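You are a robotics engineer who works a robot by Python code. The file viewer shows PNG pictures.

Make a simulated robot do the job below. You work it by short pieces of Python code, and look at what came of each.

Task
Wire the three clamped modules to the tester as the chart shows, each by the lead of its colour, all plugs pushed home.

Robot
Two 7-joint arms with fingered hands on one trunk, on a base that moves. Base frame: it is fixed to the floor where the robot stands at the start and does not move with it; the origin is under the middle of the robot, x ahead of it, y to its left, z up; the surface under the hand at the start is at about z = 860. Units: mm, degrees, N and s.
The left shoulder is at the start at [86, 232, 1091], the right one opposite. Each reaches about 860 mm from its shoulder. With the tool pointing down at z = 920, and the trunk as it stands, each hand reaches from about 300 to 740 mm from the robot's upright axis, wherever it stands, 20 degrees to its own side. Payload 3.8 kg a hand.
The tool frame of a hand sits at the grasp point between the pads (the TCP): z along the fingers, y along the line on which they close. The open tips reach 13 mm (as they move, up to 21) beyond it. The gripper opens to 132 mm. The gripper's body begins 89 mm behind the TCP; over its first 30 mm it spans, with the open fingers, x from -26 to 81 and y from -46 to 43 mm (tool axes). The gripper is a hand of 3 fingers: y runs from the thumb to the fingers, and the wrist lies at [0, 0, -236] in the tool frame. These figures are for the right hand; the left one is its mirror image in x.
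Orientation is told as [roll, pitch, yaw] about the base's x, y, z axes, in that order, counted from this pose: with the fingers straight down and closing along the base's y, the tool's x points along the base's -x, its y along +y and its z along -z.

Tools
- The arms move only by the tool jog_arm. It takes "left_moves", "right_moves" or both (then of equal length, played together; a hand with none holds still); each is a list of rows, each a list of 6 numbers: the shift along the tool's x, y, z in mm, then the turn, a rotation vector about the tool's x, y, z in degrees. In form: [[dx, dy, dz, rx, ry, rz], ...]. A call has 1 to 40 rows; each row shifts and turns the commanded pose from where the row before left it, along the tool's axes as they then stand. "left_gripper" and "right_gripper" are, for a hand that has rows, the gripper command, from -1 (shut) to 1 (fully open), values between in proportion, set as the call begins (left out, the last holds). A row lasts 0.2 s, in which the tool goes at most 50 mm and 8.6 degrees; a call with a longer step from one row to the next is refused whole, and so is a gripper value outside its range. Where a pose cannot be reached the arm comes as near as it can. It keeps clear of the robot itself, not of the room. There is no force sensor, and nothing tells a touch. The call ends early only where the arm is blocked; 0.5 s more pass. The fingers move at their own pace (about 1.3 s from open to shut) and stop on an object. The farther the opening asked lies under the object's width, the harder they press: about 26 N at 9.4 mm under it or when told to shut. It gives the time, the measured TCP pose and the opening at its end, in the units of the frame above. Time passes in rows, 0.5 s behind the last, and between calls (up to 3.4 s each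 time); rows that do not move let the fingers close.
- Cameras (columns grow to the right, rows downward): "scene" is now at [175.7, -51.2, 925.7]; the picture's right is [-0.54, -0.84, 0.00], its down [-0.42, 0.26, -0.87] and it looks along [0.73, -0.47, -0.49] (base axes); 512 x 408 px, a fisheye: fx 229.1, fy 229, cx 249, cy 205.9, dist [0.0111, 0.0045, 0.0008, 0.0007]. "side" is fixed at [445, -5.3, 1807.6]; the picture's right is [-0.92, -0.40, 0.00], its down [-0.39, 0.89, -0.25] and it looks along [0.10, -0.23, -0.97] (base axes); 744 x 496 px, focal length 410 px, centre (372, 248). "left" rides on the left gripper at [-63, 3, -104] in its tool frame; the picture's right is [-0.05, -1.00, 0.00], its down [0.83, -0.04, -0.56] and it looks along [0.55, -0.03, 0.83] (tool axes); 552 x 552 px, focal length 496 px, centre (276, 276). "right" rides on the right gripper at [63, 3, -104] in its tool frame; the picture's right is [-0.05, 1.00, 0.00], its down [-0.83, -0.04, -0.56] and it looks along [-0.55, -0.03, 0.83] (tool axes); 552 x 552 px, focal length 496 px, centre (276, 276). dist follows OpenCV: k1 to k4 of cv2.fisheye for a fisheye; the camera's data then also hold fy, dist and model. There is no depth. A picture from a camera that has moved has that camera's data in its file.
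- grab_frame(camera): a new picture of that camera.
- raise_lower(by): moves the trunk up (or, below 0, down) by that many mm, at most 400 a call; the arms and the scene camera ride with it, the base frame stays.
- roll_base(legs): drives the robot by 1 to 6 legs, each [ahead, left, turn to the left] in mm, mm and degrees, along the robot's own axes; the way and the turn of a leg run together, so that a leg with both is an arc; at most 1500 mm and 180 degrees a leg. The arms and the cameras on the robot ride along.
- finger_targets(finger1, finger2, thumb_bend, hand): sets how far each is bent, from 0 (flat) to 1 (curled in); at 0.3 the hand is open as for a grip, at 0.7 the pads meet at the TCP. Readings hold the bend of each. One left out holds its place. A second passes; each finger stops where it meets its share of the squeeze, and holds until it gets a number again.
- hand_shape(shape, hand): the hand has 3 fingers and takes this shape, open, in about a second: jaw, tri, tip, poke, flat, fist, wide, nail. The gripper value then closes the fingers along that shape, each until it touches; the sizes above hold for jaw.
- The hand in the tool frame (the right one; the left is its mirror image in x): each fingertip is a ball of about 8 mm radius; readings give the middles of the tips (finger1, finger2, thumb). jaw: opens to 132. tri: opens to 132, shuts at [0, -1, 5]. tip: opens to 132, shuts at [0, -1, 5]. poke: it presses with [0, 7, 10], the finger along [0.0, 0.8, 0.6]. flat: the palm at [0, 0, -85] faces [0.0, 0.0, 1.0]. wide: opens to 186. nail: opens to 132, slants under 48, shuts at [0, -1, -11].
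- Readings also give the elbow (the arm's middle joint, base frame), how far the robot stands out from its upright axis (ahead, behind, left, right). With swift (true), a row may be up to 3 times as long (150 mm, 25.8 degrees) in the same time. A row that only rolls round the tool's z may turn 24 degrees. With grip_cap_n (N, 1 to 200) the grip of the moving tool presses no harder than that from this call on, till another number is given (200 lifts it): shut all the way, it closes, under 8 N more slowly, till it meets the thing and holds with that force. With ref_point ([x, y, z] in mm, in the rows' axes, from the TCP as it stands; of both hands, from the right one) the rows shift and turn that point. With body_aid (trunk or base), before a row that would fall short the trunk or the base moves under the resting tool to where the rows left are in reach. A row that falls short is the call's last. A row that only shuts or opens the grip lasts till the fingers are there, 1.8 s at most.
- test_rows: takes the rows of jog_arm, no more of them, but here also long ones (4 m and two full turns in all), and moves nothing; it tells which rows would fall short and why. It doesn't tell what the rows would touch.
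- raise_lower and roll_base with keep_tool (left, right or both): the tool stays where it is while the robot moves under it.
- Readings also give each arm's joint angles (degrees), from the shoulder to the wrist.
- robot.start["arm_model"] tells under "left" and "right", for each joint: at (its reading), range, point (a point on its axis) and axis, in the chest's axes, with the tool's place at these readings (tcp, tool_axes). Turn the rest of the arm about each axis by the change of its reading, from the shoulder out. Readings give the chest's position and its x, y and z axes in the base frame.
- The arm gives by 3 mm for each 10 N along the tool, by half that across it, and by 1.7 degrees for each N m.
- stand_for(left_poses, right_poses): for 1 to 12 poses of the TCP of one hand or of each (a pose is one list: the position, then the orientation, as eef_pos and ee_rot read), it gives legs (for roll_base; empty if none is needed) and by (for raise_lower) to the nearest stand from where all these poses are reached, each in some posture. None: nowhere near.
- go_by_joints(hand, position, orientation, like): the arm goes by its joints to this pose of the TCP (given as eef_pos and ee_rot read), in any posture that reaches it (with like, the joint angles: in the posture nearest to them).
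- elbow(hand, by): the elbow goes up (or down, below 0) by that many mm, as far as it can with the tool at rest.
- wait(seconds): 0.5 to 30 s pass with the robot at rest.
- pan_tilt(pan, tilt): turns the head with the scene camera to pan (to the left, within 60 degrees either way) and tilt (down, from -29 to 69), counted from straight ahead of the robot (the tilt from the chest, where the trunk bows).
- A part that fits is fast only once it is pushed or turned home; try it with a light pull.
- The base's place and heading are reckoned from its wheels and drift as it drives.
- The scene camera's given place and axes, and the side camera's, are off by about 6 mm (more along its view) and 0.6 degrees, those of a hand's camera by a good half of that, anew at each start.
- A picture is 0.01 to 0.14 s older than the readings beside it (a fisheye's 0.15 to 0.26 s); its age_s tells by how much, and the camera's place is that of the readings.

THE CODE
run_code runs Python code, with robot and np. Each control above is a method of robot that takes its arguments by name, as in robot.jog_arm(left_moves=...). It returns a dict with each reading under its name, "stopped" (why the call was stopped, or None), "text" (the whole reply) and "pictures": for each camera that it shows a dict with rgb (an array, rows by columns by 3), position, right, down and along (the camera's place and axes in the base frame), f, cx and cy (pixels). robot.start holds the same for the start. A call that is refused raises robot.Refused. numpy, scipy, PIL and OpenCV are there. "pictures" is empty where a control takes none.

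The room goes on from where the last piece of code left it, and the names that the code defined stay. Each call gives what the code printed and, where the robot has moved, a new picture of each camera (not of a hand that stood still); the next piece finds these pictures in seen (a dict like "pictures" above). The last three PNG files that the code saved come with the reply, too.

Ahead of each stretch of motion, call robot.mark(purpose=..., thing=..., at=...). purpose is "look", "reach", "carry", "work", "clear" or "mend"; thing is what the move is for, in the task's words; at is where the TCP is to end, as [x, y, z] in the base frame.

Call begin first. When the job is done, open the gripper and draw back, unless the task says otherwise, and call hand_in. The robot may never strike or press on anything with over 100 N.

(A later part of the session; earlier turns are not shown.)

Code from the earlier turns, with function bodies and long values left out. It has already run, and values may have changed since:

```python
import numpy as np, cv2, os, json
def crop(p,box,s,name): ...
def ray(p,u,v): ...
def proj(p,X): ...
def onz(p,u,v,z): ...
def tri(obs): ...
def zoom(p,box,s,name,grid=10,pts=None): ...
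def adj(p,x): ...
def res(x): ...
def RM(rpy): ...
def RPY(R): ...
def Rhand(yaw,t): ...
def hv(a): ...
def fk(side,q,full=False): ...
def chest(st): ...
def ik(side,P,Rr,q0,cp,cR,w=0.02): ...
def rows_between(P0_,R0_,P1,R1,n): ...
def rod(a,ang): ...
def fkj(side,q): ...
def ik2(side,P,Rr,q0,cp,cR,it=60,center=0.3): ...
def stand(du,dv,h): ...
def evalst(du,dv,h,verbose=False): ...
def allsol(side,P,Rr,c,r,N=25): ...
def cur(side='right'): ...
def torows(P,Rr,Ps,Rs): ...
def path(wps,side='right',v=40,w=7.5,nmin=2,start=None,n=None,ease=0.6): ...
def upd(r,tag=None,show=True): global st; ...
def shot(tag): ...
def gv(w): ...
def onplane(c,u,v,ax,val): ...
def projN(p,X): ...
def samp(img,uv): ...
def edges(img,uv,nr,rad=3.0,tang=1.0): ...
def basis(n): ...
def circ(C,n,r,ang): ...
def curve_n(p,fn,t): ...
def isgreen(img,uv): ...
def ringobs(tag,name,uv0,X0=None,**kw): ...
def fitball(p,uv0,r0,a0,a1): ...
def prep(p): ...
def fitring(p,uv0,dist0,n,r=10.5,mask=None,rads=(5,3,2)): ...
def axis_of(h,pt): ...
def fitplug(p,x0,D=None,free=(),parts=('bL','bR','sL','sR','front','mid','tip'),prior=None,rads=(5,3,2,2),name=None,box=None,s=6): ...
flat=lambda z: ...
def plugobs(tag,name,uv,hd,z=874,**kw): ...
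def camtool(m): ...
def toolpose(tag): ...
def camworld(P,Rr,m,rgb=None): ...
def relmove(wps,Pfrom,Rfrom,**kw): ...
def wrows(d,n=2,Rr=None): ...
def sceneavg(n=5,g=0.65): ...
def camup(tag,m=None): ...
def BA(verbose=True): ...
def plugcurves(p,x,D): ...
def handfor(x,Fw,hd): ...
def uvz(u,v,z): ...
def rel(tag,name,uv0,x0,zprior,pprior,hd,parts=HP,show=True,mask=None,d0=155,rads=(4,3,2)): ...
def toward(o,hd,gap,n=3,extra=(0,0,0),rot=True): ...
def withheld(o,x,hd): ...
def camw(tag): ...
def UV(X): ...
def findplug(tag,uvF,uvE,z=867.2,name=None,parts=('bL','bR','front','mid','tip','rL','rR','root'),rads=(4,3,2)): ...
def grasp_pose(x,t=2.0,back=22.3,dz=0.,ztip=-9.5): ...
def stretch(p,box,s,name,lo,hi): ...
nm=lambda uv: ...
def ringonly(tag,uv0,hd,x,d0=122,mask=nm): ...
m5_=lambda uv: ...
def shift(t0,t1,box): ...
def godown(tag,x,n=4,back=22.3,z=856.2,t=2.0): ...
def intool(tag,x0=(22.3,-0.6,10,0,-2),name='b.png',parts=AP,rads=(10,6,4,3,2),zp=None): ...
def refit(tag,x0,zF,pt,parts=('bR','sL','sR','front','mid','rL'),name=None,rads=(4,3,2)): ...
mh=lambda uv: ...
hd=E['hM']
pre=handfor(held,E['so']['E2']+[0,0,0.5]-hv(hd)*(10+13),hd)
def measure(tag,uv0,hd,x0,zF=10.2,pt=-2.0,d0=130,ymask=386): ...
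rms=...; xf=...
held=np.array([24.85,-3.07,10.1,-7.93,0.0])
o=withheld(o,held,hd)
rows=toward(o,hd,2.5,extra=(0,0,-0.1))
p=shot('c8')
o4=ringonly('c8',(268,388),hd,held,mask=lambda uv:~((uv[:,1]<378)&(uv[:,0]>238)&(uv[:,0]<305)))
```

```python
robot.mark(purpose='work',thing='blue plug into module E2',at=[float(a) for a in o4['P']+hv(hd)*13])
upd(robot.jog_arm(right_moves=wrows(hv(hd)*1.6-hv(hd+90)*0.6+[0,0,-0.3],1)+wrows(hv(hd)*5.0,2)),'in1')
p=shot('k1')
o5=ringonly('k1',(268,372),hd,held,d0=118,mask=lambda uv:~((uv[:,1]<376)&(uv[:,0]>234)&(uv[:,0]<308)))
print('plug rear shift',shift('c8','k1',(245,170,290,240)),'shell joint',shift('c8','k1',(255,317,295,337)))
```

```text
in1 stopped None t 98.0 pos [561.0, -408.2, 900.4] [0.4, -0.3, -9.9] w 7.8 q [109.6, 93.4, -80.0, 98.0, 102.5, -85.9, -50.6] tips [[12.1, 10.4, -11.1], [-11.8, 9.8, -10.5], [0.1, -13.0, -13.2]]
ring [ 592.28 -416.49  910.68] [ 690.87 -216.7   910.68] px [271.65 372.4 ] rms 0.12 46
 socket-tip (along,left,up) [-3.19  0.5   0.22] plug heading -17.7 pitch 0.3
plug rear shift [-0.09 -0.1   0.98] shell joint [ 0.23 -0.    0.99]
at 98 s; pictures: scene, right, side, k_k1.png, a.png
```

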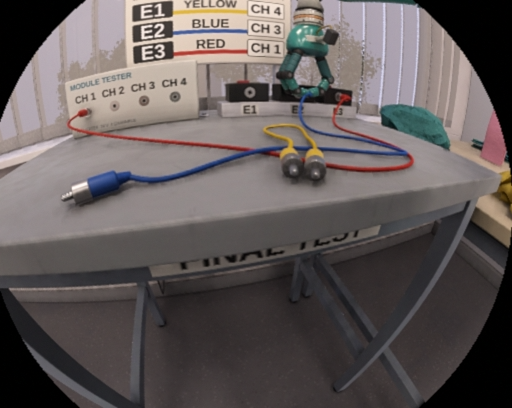

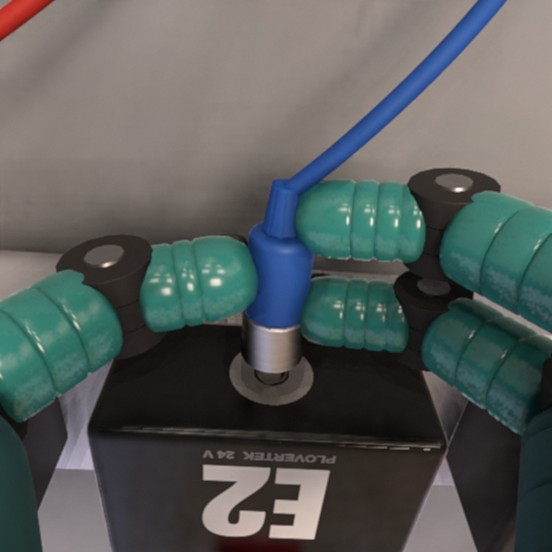

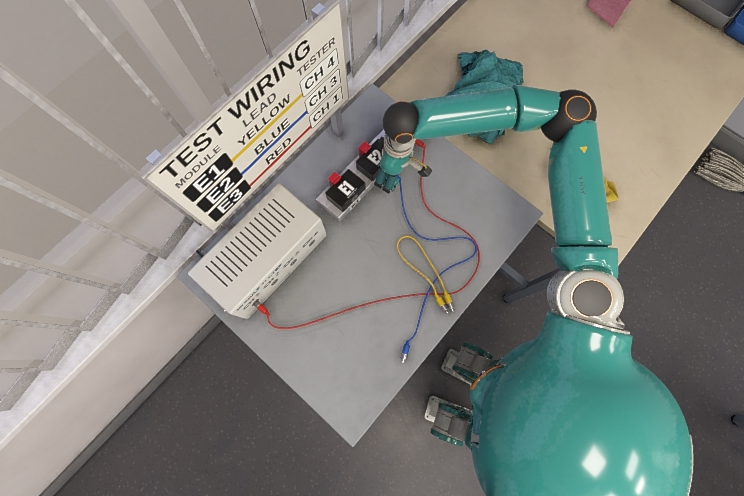

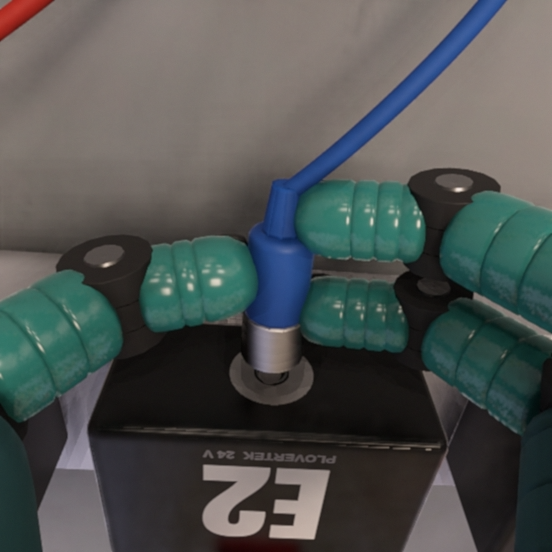

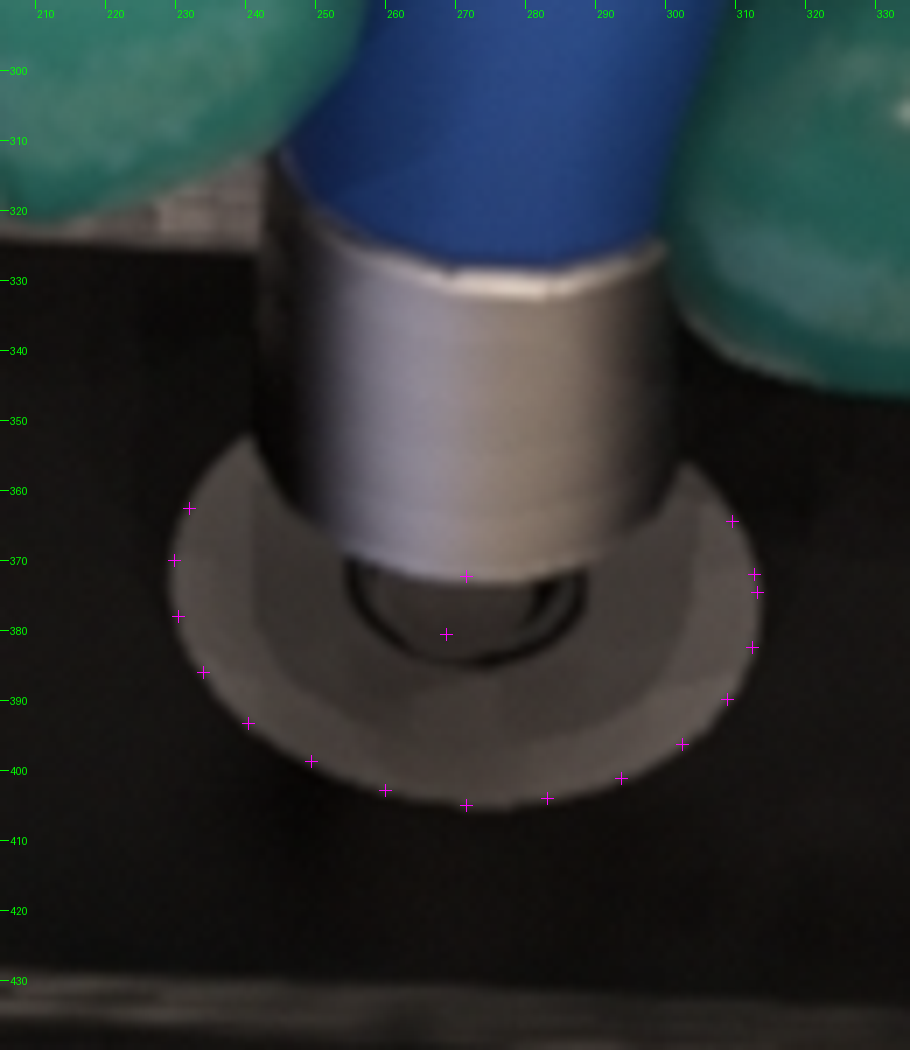

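```python
upd(robot.jog_arm(right_moves=wrows(hv(hd)*0.4+hv(hd+90)*0.35+[0,0,-1.0],1)+wrows(hv(hd)*2.0,1)),'in2')
p=shot('k2')
o5=ringonly('k2',(270,368),hd,held,d0=117,mask=lambda uv:~((uv[:,1]<376)&(uv[:,0]>234)&(uv[:,0]<308)))
print('plug rear shift',shift('c8','k2',(245,170,290,240)),'shell joint',shift('c8','k2',(255,317,295,337)))
```

```text
in2 stopped None t 98.9 pos [563.0, -408.2, 899.2] [0.3, -0.4, -9.9] w 7.4 q [109.4, 93.0, -80.0, 97.6, 102.3, -85.8, -50.6] tips [[12.1, 10.4, -11.1], [-11.8, 9.8, -10.5], [0.1, -13.0, -13.2]]
ring [ 592.56 -417.11  910.87] [ 691.33 -217.2   910.87] px [267.88 373.1 ] rms 0.10 46
 socket-tip (along,left,up) [-4.59 -0.54  1.93] plug heading -17.7 pitch 0.4
plug rear shift [ 0.3  -0.89  0.97] shell joint [-0.01 -1.45  0.96]
at 99 s; pictures: scene, side, k_k2.png, a.png
```

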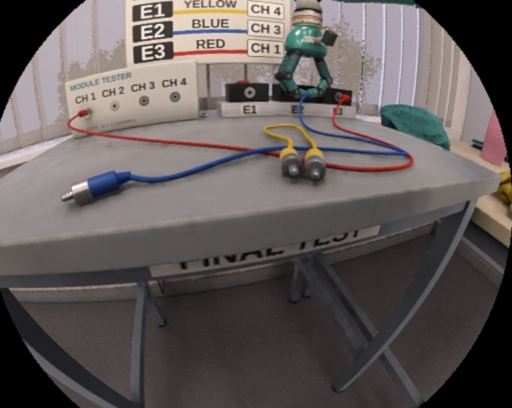

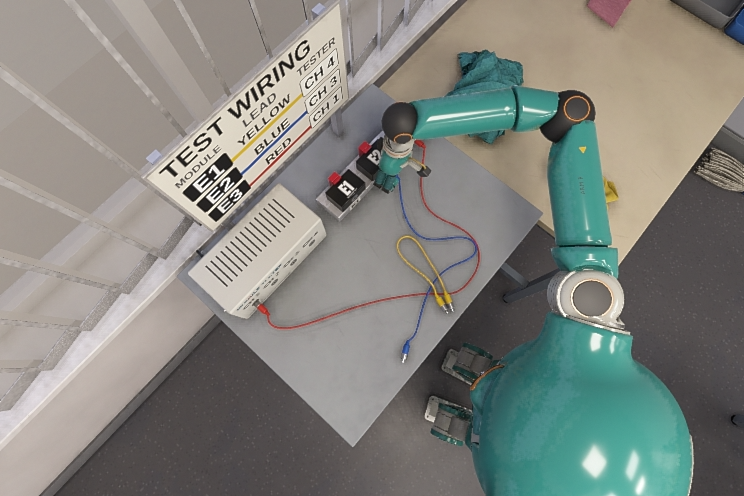

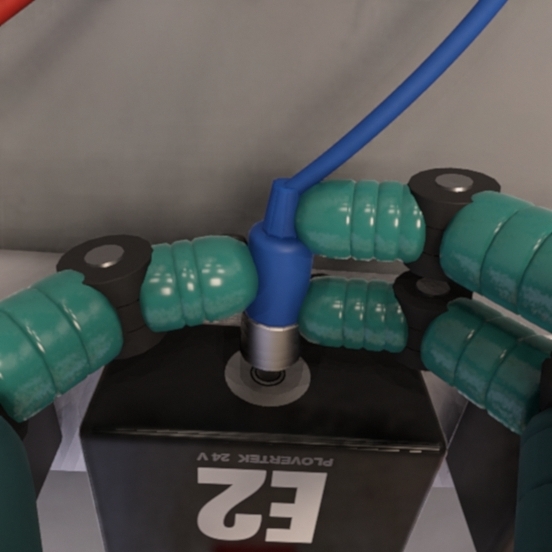

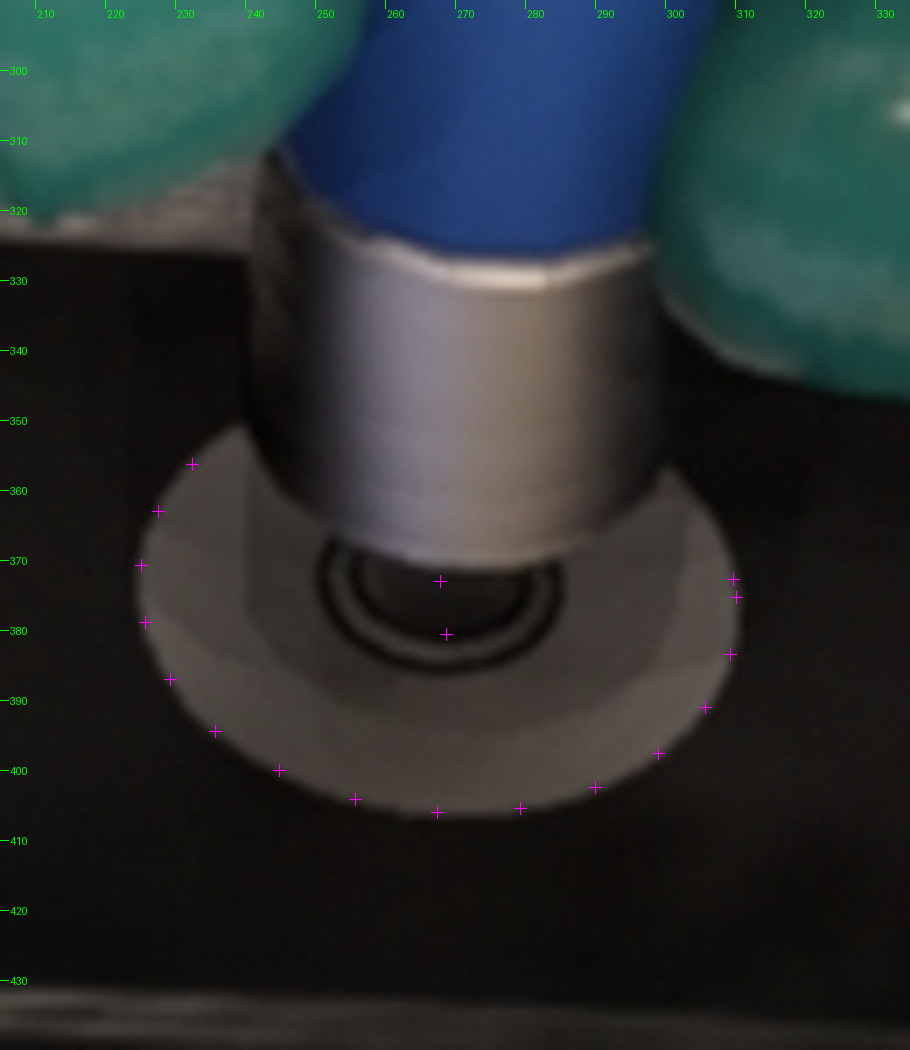

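```python
upd(robot.jog_arm(right_moves=wrows(hv(hd)*13.0+[0,0,0.3],7)),'home')
p=shot('k3')
o6=ringonly('k3',(269,348),hd,held,d0=113,mask=lambda uv:~((uv[:,1]<372)&(uv[:,0]>234)&(uv[:,0]<320)))
print('plug rear shift',shift('k2','k3',(245,170,290,240)),'shell joint',shift('k2','k3',(255,315,295,335)))
```

```text
home stopped None t 100.7 pos [570.5, -411.1, 899.1] [0.2, 0.1, -9.6] w 6.3 q [109.3, 91.4, -79.8, 94.5, 102.4, -86.8, -52.5] tips [[12.1, 10.4, -11.1], [-11.8, 9.8, -10.5], [0.4, -12.7, -13.2]]
ring [ 592.47 -417.07  910.57] [ 691.23 -217.2   910.57] px [272.23 345.29] rms 0.19 25
 socket-tip (along,left,up) [-12.66  -0.16   0.77] plug heading -17.4 pitch -0.1
plug rear shift [ 2.71 -3.61  0.97] shell joint [ 3.5  -3.87  0.91]
at 101 s; pictures: scene, right, side, k_k3.png, a.png
```

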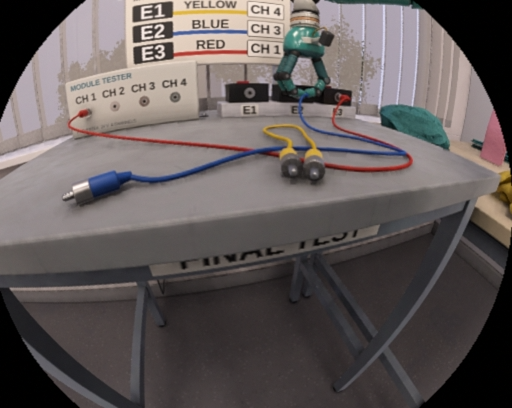

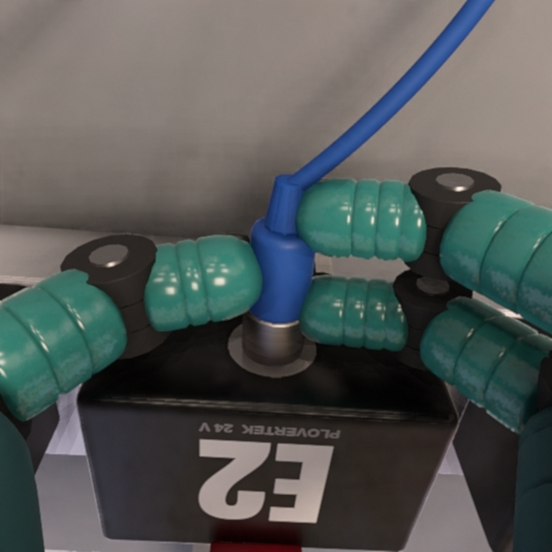

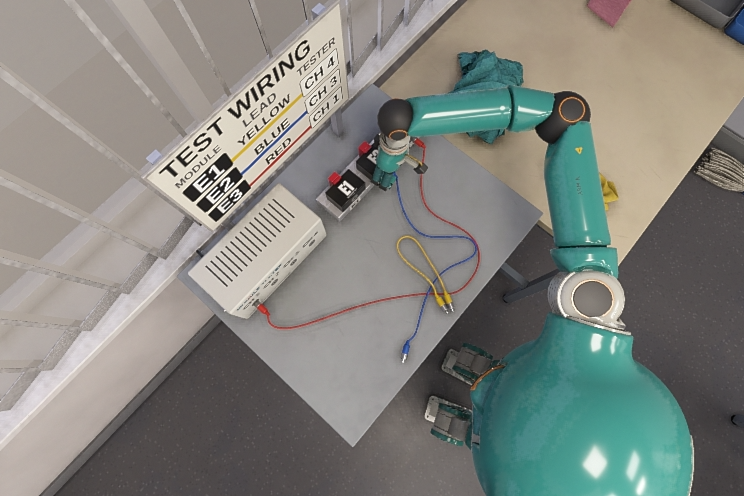

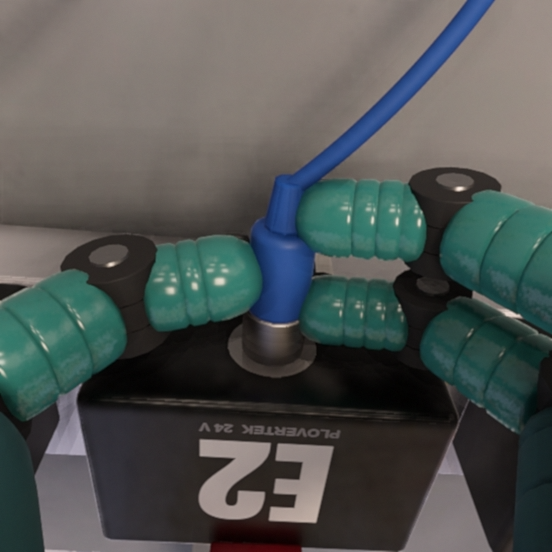

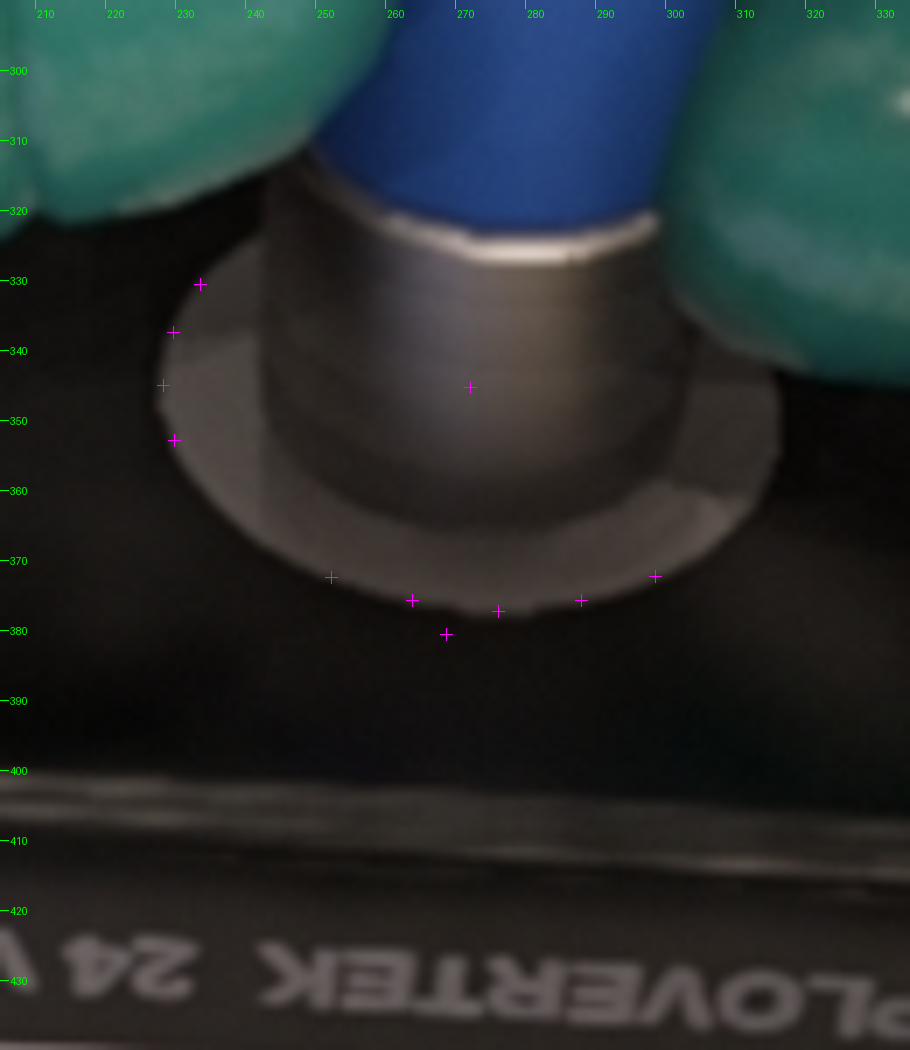

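```python
upd(robot.jog_arm(right_moves=wrows(hv(hd)*2.0,2)),'seat')
p=shot('k4')
o7=ringonly('k4',(272,344),hd,held,d0=113,mask=lambda uv:~((uv[:,1]<370)&(uv[:,0]>236)&(uv[:,0]<322)))
print('text shift',shift('k3','k4',(190,415,345,465)),'plug rear shift',shift('k3','k4',(245,170,290,240)),'shell joint',shift('k3','k4',(255,312,295,332)))
```

```text
seat stopped None t 101.3 pos [570.8, -411.1, 899.3] [0.2, 0.1, -9.6] w 6.3 q [109.3, 91.2, -79.8, 94.3, 102.4, -86.9, -52.5] tips [[12.1, 10.4, -11.1], [-11.8, 9.8, -10.5], [0.4, -12.7, -13.2]]
ring [ 592.51 -417.09  910.59] [ 691.27 -217.2   910.59] px [271.82 343.98] rms 0.10 27
 socket-tip (along,left,up) [-12.9   -0.27   0.59] plug heading -17.4 pitch -0.1
text shift [-0.52 -1.35  0.99] plug rear shift [-0.01 -0.63  0.99] shell joint [-0.47 -0.99  0.99]
at 101 s; pictures: scene, side, k_k4.png, a.png
```

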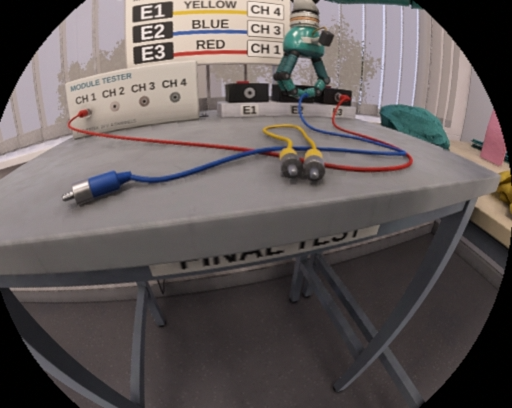

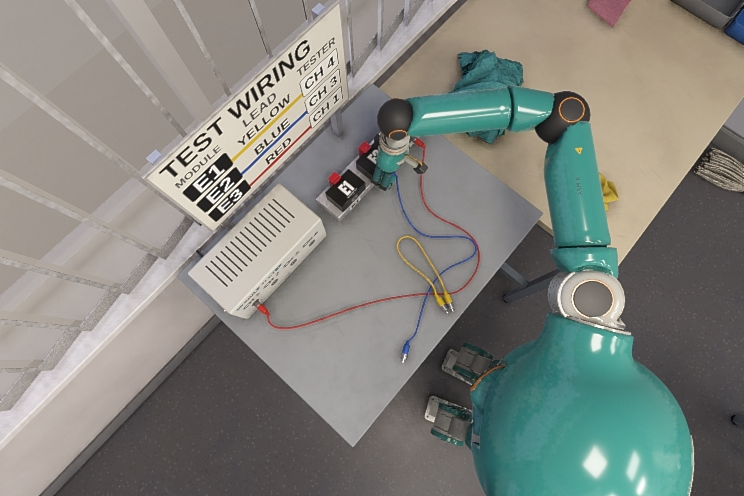

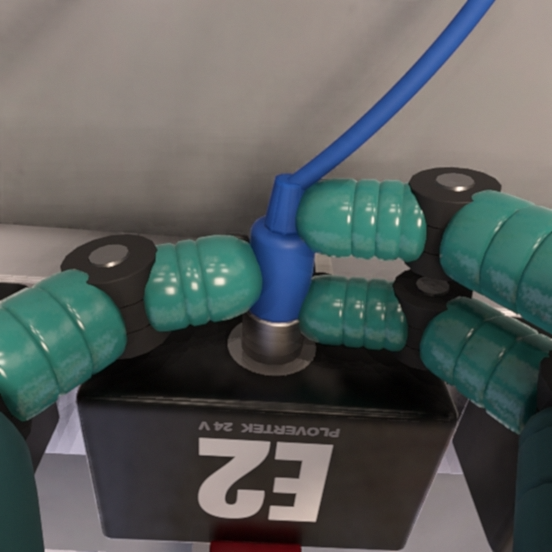

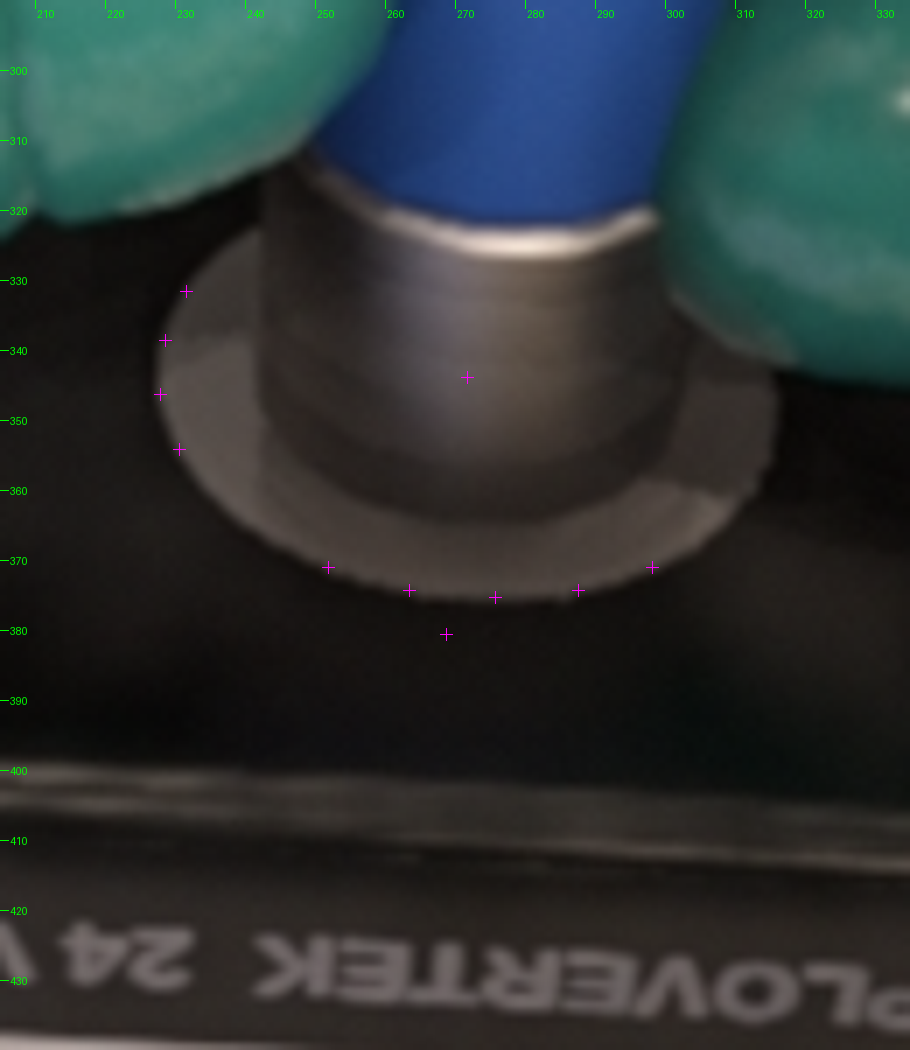

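```python
upd(robot.jog_arm(right_moves=wrows(-hv(hd)*9.0,3)),'pull')
p=shot('k5')
print('text shift',shift('k4','k5',(190,415,345,465)),'plug rear shift',shift('k4','k5',(245,170,290,240)),'shell joint',shift('k4','k5',(255,312,295,332)))
zoom(p,(205,290,335,440),7,'a.png')
lc2=robot.grab_frame(camera='left')['pictures']['left'];zoom(lc2,(60,350,300,552),5,'b.png')
```

```text
pull stopped None t 102.4 pos [569.3, -411.1, 900.0] [0.3, -0.3, -9.8] w 5.6 q [109.2, 92.0, -79.5, 95.5, 102.3, -86.5, -51.8] tips [[12.1, 10.4, -11.1], [-11.8, 9.8, -10.5], [0.4, -12.7, -13.2]]
text shift [0.23 2.38 0.99] plug rear shift [-0.38  3.59  0.93] shell joint [-0.21  3.25  0.98]
at 102 s; pictures: scene, side, k_k5.png, a.png, b.png
```

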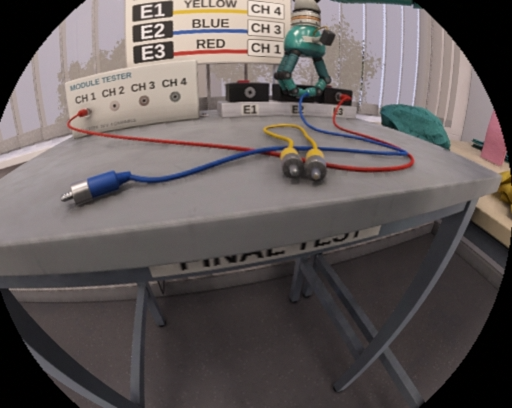

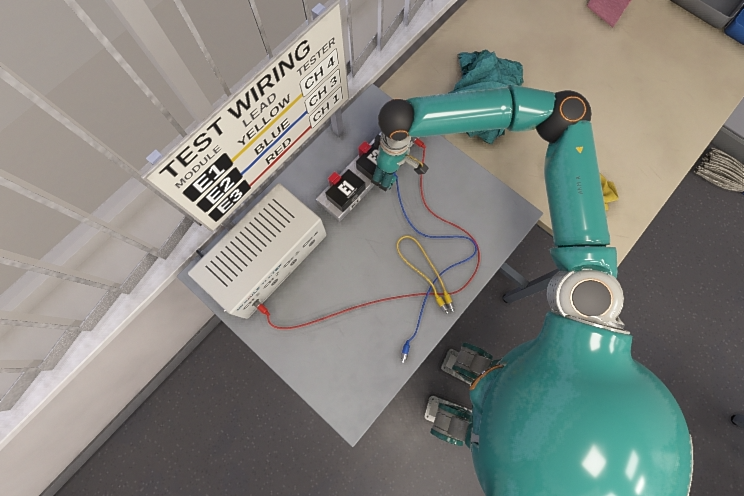

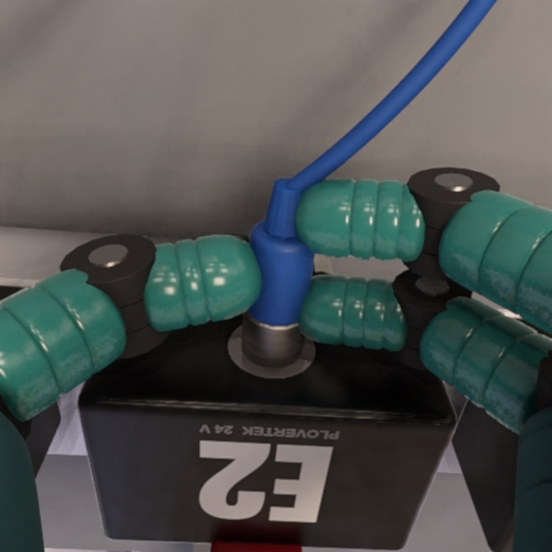

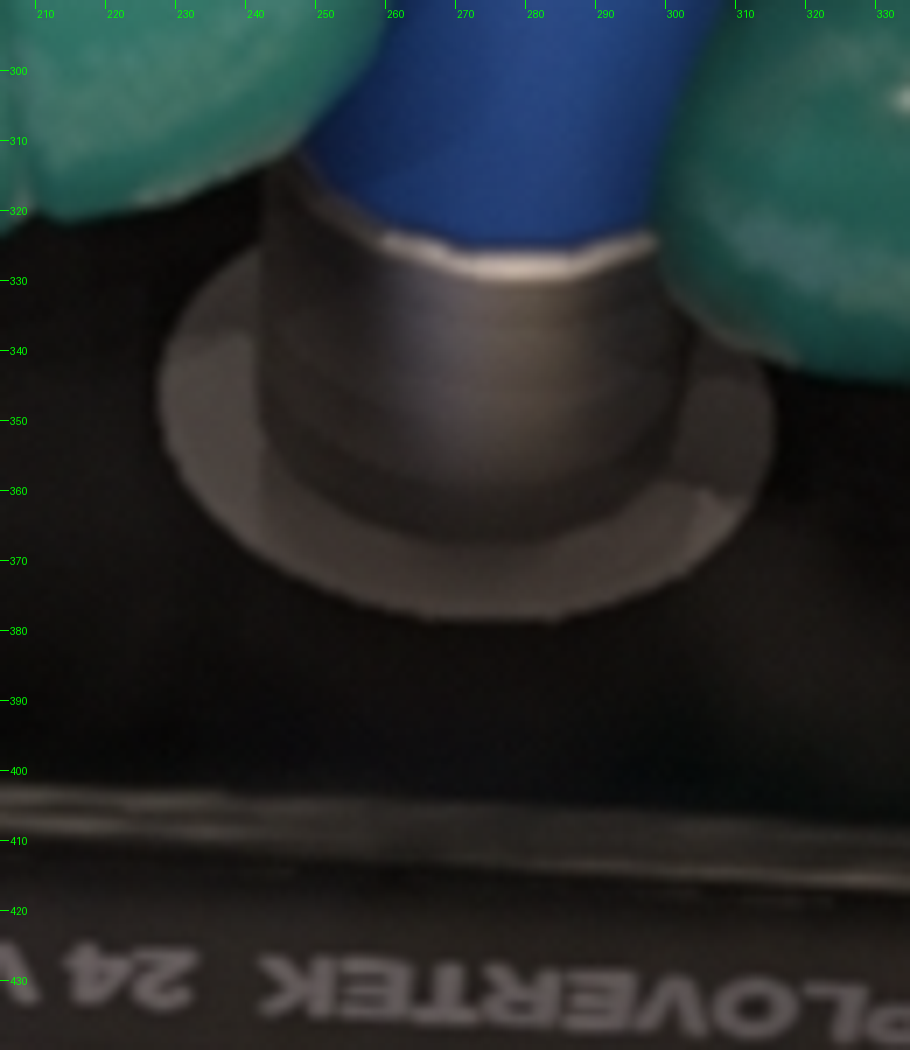

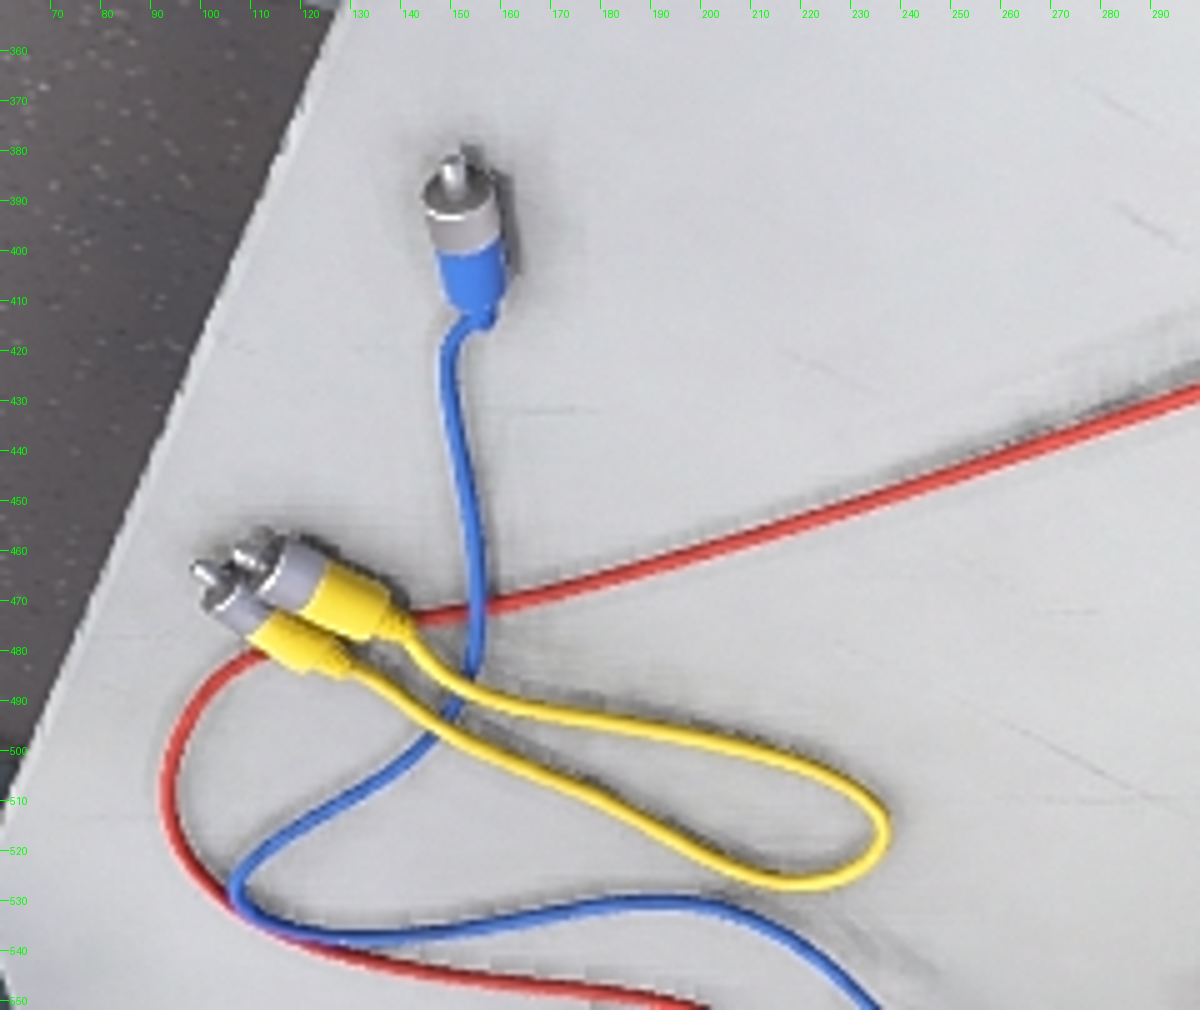

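```python
f_=onz(lc2,151.5,387.5,867.2);e2=onz(lc2,156,413.5,867.2);hB1=np.degrees(np.arctan2(*(f_-e2)[1::-1]));print(UV(f_),UV(e2),hB1,np.linalg.norm(f_-e2))
eB=uvz(385.3,50.6,867.2);G=eB+hv(hB1)*21
P,Rr=cur()
rows=path([[*(P+[0,0,22]-hv(hd)*3),0,-0.3,-9.8],[*uvz(590,-160,940),0,-1,15],[*uvz(430,30,925),0,-2,80],[G[0],G[1],886,0,-2,hB1]],v=38,w=8)
print(len(rows),robot.test_rows(right_moves=rows+[[0,0,30,0,0,0]])['text'],UV(G))
```

```text
[370.62  98.67 867.2 ] [387.59  61.33 867.2 ] 96.73875759571916 41.01133240627997
19 every row is in reach
right fingertips at the last pose, as now bent (base frame): [[370.0, -60.0, 867.0], [368.0, -36.0, 868.0], [391.0, -46.0, 869.0]] [376.61  69.72 867.2 ]
at 102 s; pictures: scene, side
```

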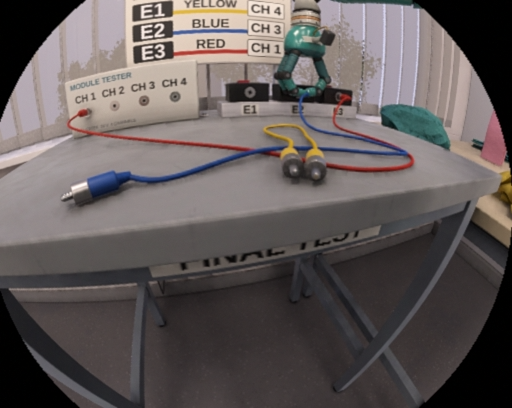

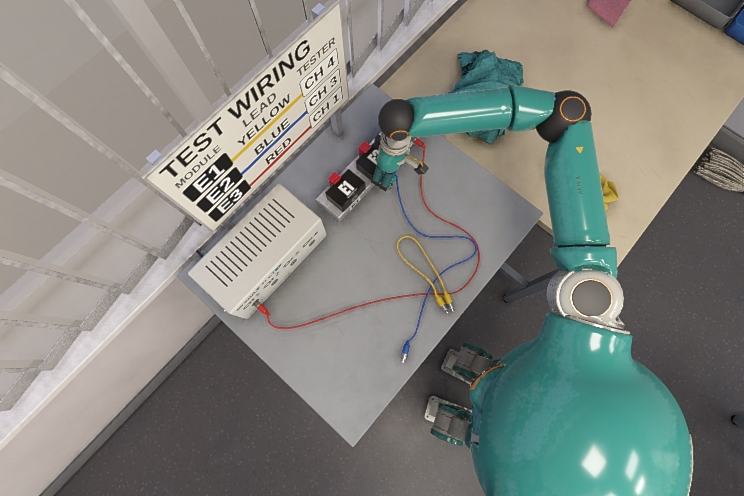

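```python
robot.mark(purpose='clear',thing='blue plug in module E2',at=[float(a) for a in P+[0,0,22]])
upd(robot.jog_arm(right_moves=[[0]*6],right_gripper=gv(26)),'open')
p=shot('seat3')
robot.mark(purpose='reach',thing='blue lead, second plug',at=[float(G[0]),float(G[1]),857])
upd(robot.jog_arm(right_moves=rows),'over')
p=shot('b5')
```

```text
open stopped None t 103.5 pos [569.3, -410.7, 899.7] [0.3, -0.3, -9.8] w 26.5 q [109.2, 92.0, -79.5, 95.6, 102.3, -86.5, -51.7] tips [[11.3, 20.9, -10.6], [-12.1, 20.6, -11.3], [0.0, -22.7, -11.6]]
over stopped None t 107.8 pos [378.0, -48.3, 885.1] [0.1, -2.0, 96.9] w 26.6 q [118.0, 49.3, -74.1, 131.1, 98.0, -84.9, -78.9] tips [[11.3, 20.9, -10.6], [-12.1, 20.6, -11.3], [0.0, -22.7, -11.6]]
at 108 s; pictures: scene, right, side, k_seat3.png, k_b5.png
```

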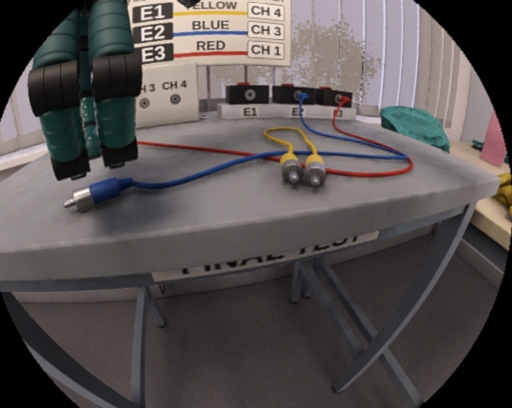

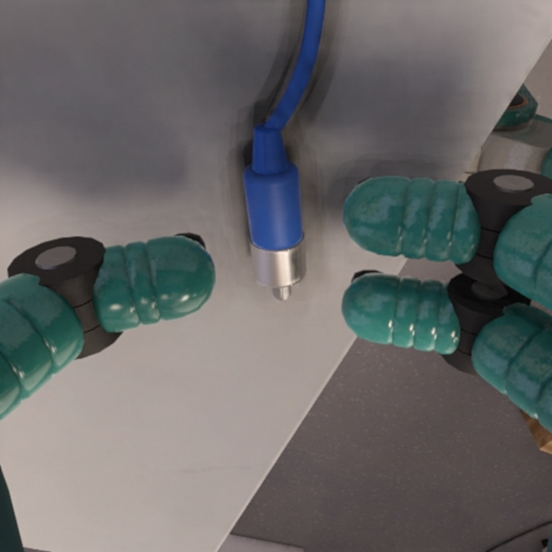

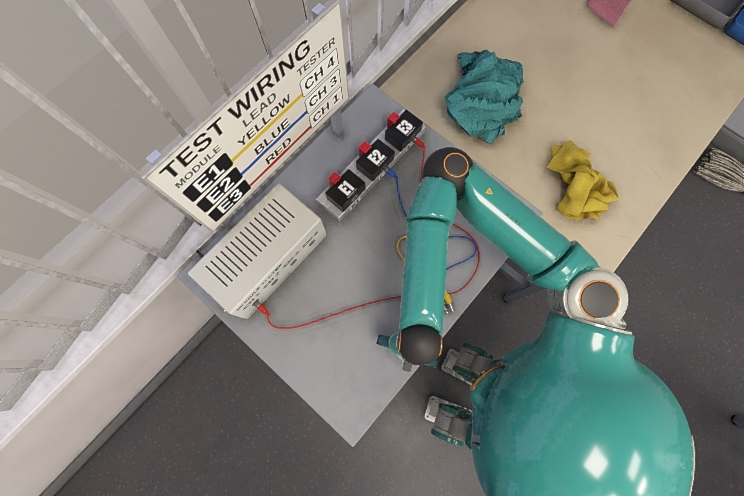

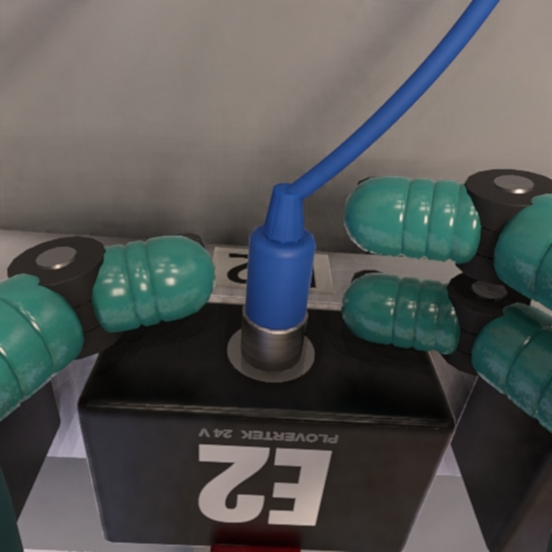

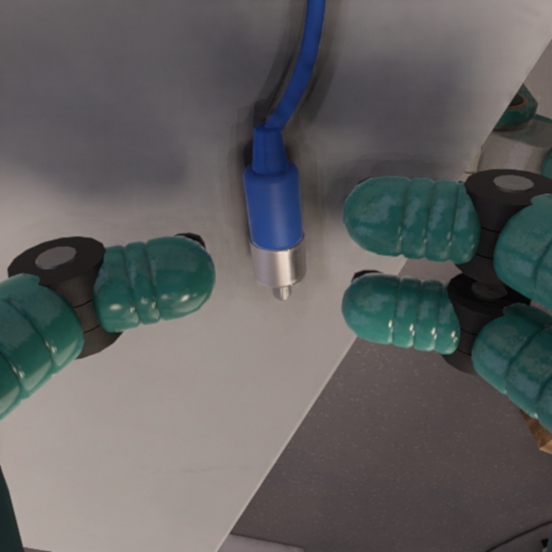

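```python
x=findplug('b5',(279,275),(267,129),name='a.png')
rows=godown('b5',x,n=5,back=22.3)
upd(robot.jog_arm(right_moves=rows),'down')
p=shot('b6')
xt=intool('b6')
```

```text
b5 plug [377.25 -27.07 867.19  98.19  -1.19] uv [367.62  88.91 867.19] rms 0.65 len 43.0
down stopped None t 109.1 pos [379.4, -48.7, 858.1] [0.1, -1.9, 97.8] w 26.6 q [114.9, 48.3, -76.6, 131.3, 93.2, -83.5, -79.4] tips [[11.3, 20.9, -10.6], [-12.1, 20.6, -11.3], [0.0, -22.7, -11.6]]
b6 in tool [21.37 -0.67  9.59  0.17 -4.08] rms 0.72 tcp z 857.8
at 109 s; pictures: scene, right, side, a.png, k_b6.png, b.png
```

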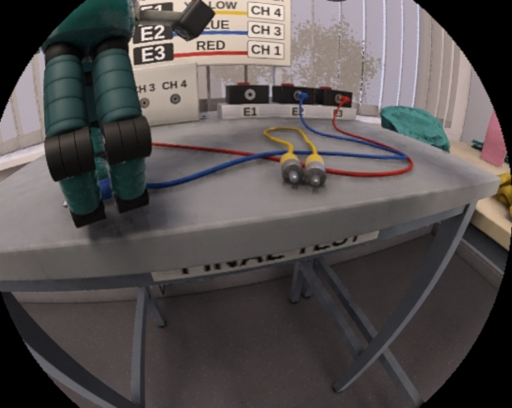

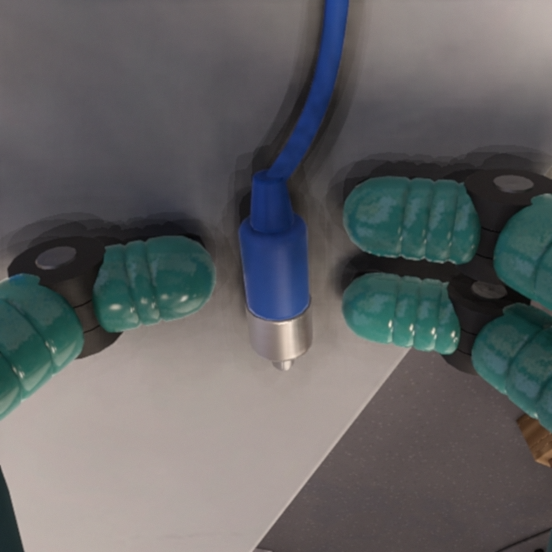

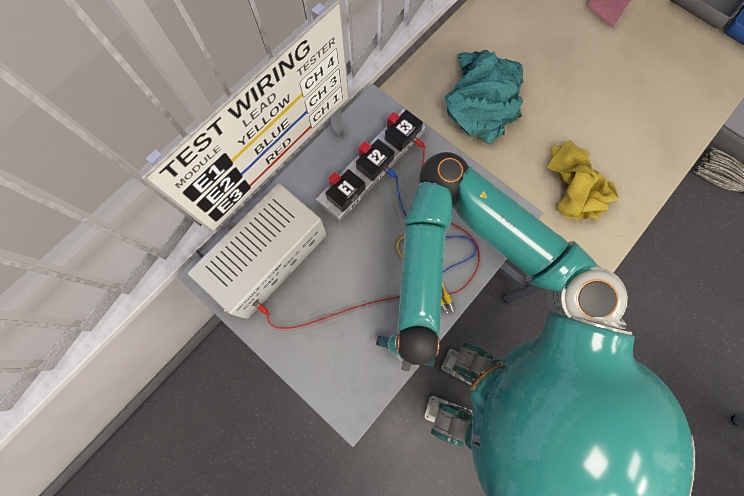

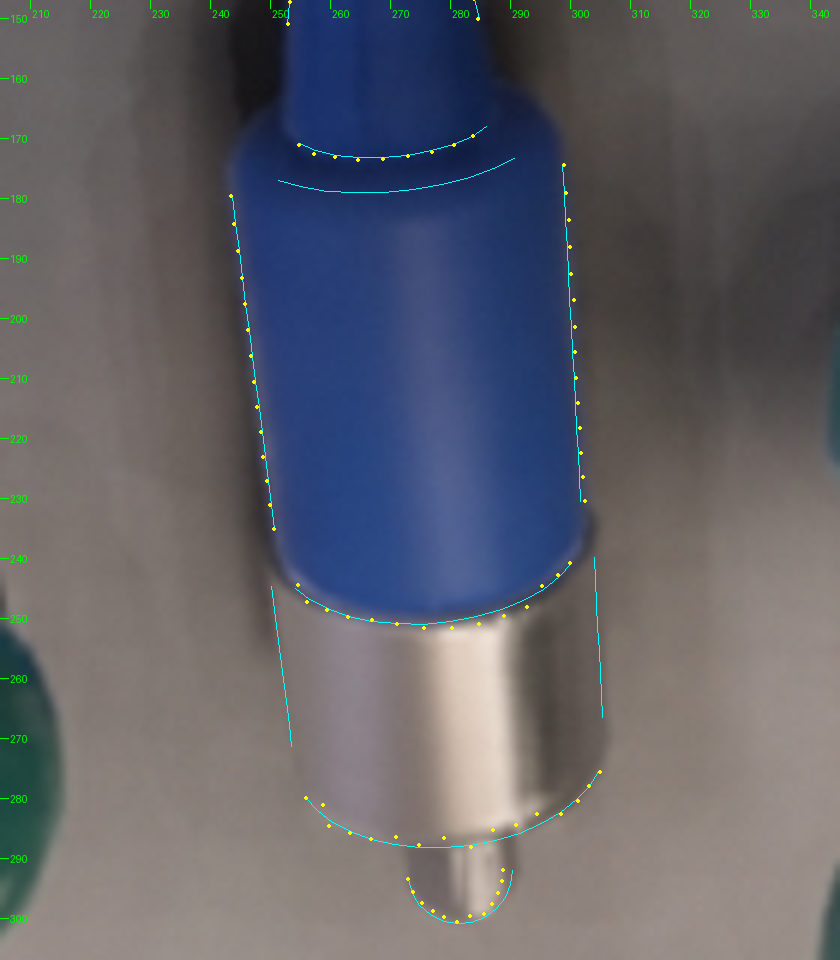

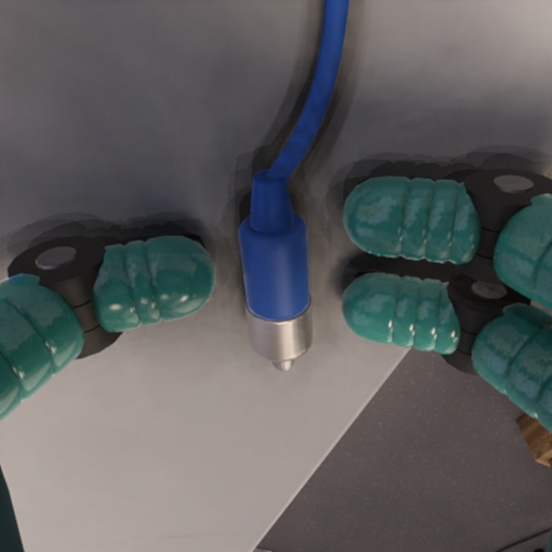

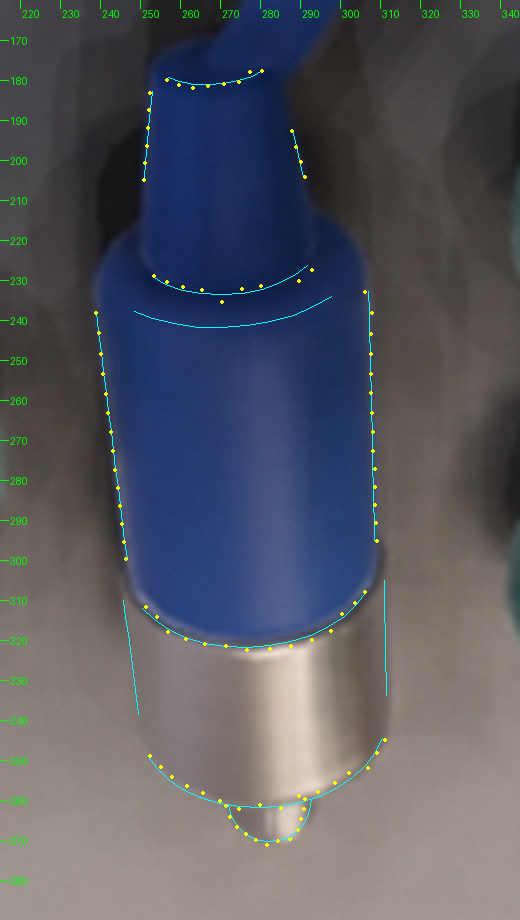

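```python
r=robot.jog_arm(right_moves=[[1.2,0,0.5,0,0,0]]+[[0]*6]*5,right_gripper=-1)
upd(r,'b7')
print(r['text'][:1500])
p=shot('b7')
import inspect
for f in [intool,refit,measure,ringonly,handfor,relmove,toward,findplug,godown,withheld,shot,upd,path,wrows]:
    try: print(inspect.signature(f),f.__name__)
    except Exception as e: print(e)
```

```text
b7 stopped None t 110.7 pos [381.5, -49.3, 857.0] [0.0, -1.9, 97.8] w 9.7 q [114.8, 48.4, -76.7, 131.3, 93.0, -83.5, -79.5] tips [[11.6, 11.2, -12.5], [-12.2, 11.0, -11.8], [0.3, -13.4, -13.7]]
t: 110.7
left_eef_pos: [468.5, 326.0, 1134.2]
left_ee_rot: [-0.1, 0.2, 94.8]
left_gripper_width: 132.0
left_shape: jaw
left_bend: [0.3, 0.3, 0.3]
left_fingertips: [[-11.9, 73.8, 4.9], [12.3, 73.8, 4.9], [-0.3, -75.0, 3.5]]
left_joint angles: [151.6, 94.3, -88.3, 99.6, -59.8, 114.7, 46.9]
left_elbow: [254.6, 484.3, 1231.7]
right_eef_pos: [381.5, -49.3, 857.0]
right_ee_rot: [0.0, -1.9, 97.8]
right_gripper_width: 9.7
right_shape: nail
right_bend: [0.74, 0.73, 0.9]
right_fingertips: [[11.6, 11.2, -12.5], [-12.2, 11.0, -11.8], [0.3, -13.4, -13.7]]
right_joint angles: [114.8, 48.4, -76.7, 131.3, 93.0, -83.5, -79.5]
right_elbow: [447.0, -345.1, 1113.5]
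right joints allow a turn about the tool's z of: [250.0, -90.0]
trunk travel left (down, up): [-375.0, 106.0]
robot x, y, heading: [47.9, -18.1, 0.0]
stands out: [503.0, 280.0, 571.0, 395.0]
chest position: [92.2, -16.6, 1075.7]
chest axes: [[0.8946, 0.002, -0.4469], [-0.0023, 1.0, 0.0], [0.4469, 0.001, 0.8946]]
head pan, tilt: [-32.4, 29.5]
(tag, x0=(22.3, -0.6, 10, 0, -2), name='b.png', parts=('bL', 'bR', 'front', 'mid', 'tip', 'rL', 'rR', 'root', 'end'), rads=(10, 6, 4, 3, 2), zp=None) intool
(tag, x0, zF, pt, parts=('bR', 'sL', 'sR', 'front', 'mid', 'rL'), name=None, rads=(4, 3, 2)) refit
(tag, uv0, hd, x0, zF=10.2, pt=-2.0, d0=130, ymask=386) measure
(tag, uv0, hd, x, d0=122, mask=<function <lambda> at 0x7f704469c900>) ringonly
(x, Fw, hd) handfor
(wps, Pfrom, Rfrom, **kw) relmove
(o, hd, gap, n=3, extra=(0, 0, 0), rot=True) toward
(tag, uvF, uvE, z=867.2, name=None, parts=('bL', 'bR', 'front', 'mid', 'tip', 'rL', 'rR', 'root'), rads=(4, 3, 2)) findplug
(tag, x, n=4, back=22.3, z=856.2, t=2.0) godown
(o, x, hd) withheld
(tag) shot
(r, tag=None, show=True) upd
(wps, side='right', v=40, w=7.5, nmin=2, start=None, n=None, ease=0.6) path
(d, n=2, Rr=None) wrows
at 111 s; pictures: scene, right, side, k_b7.png
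```

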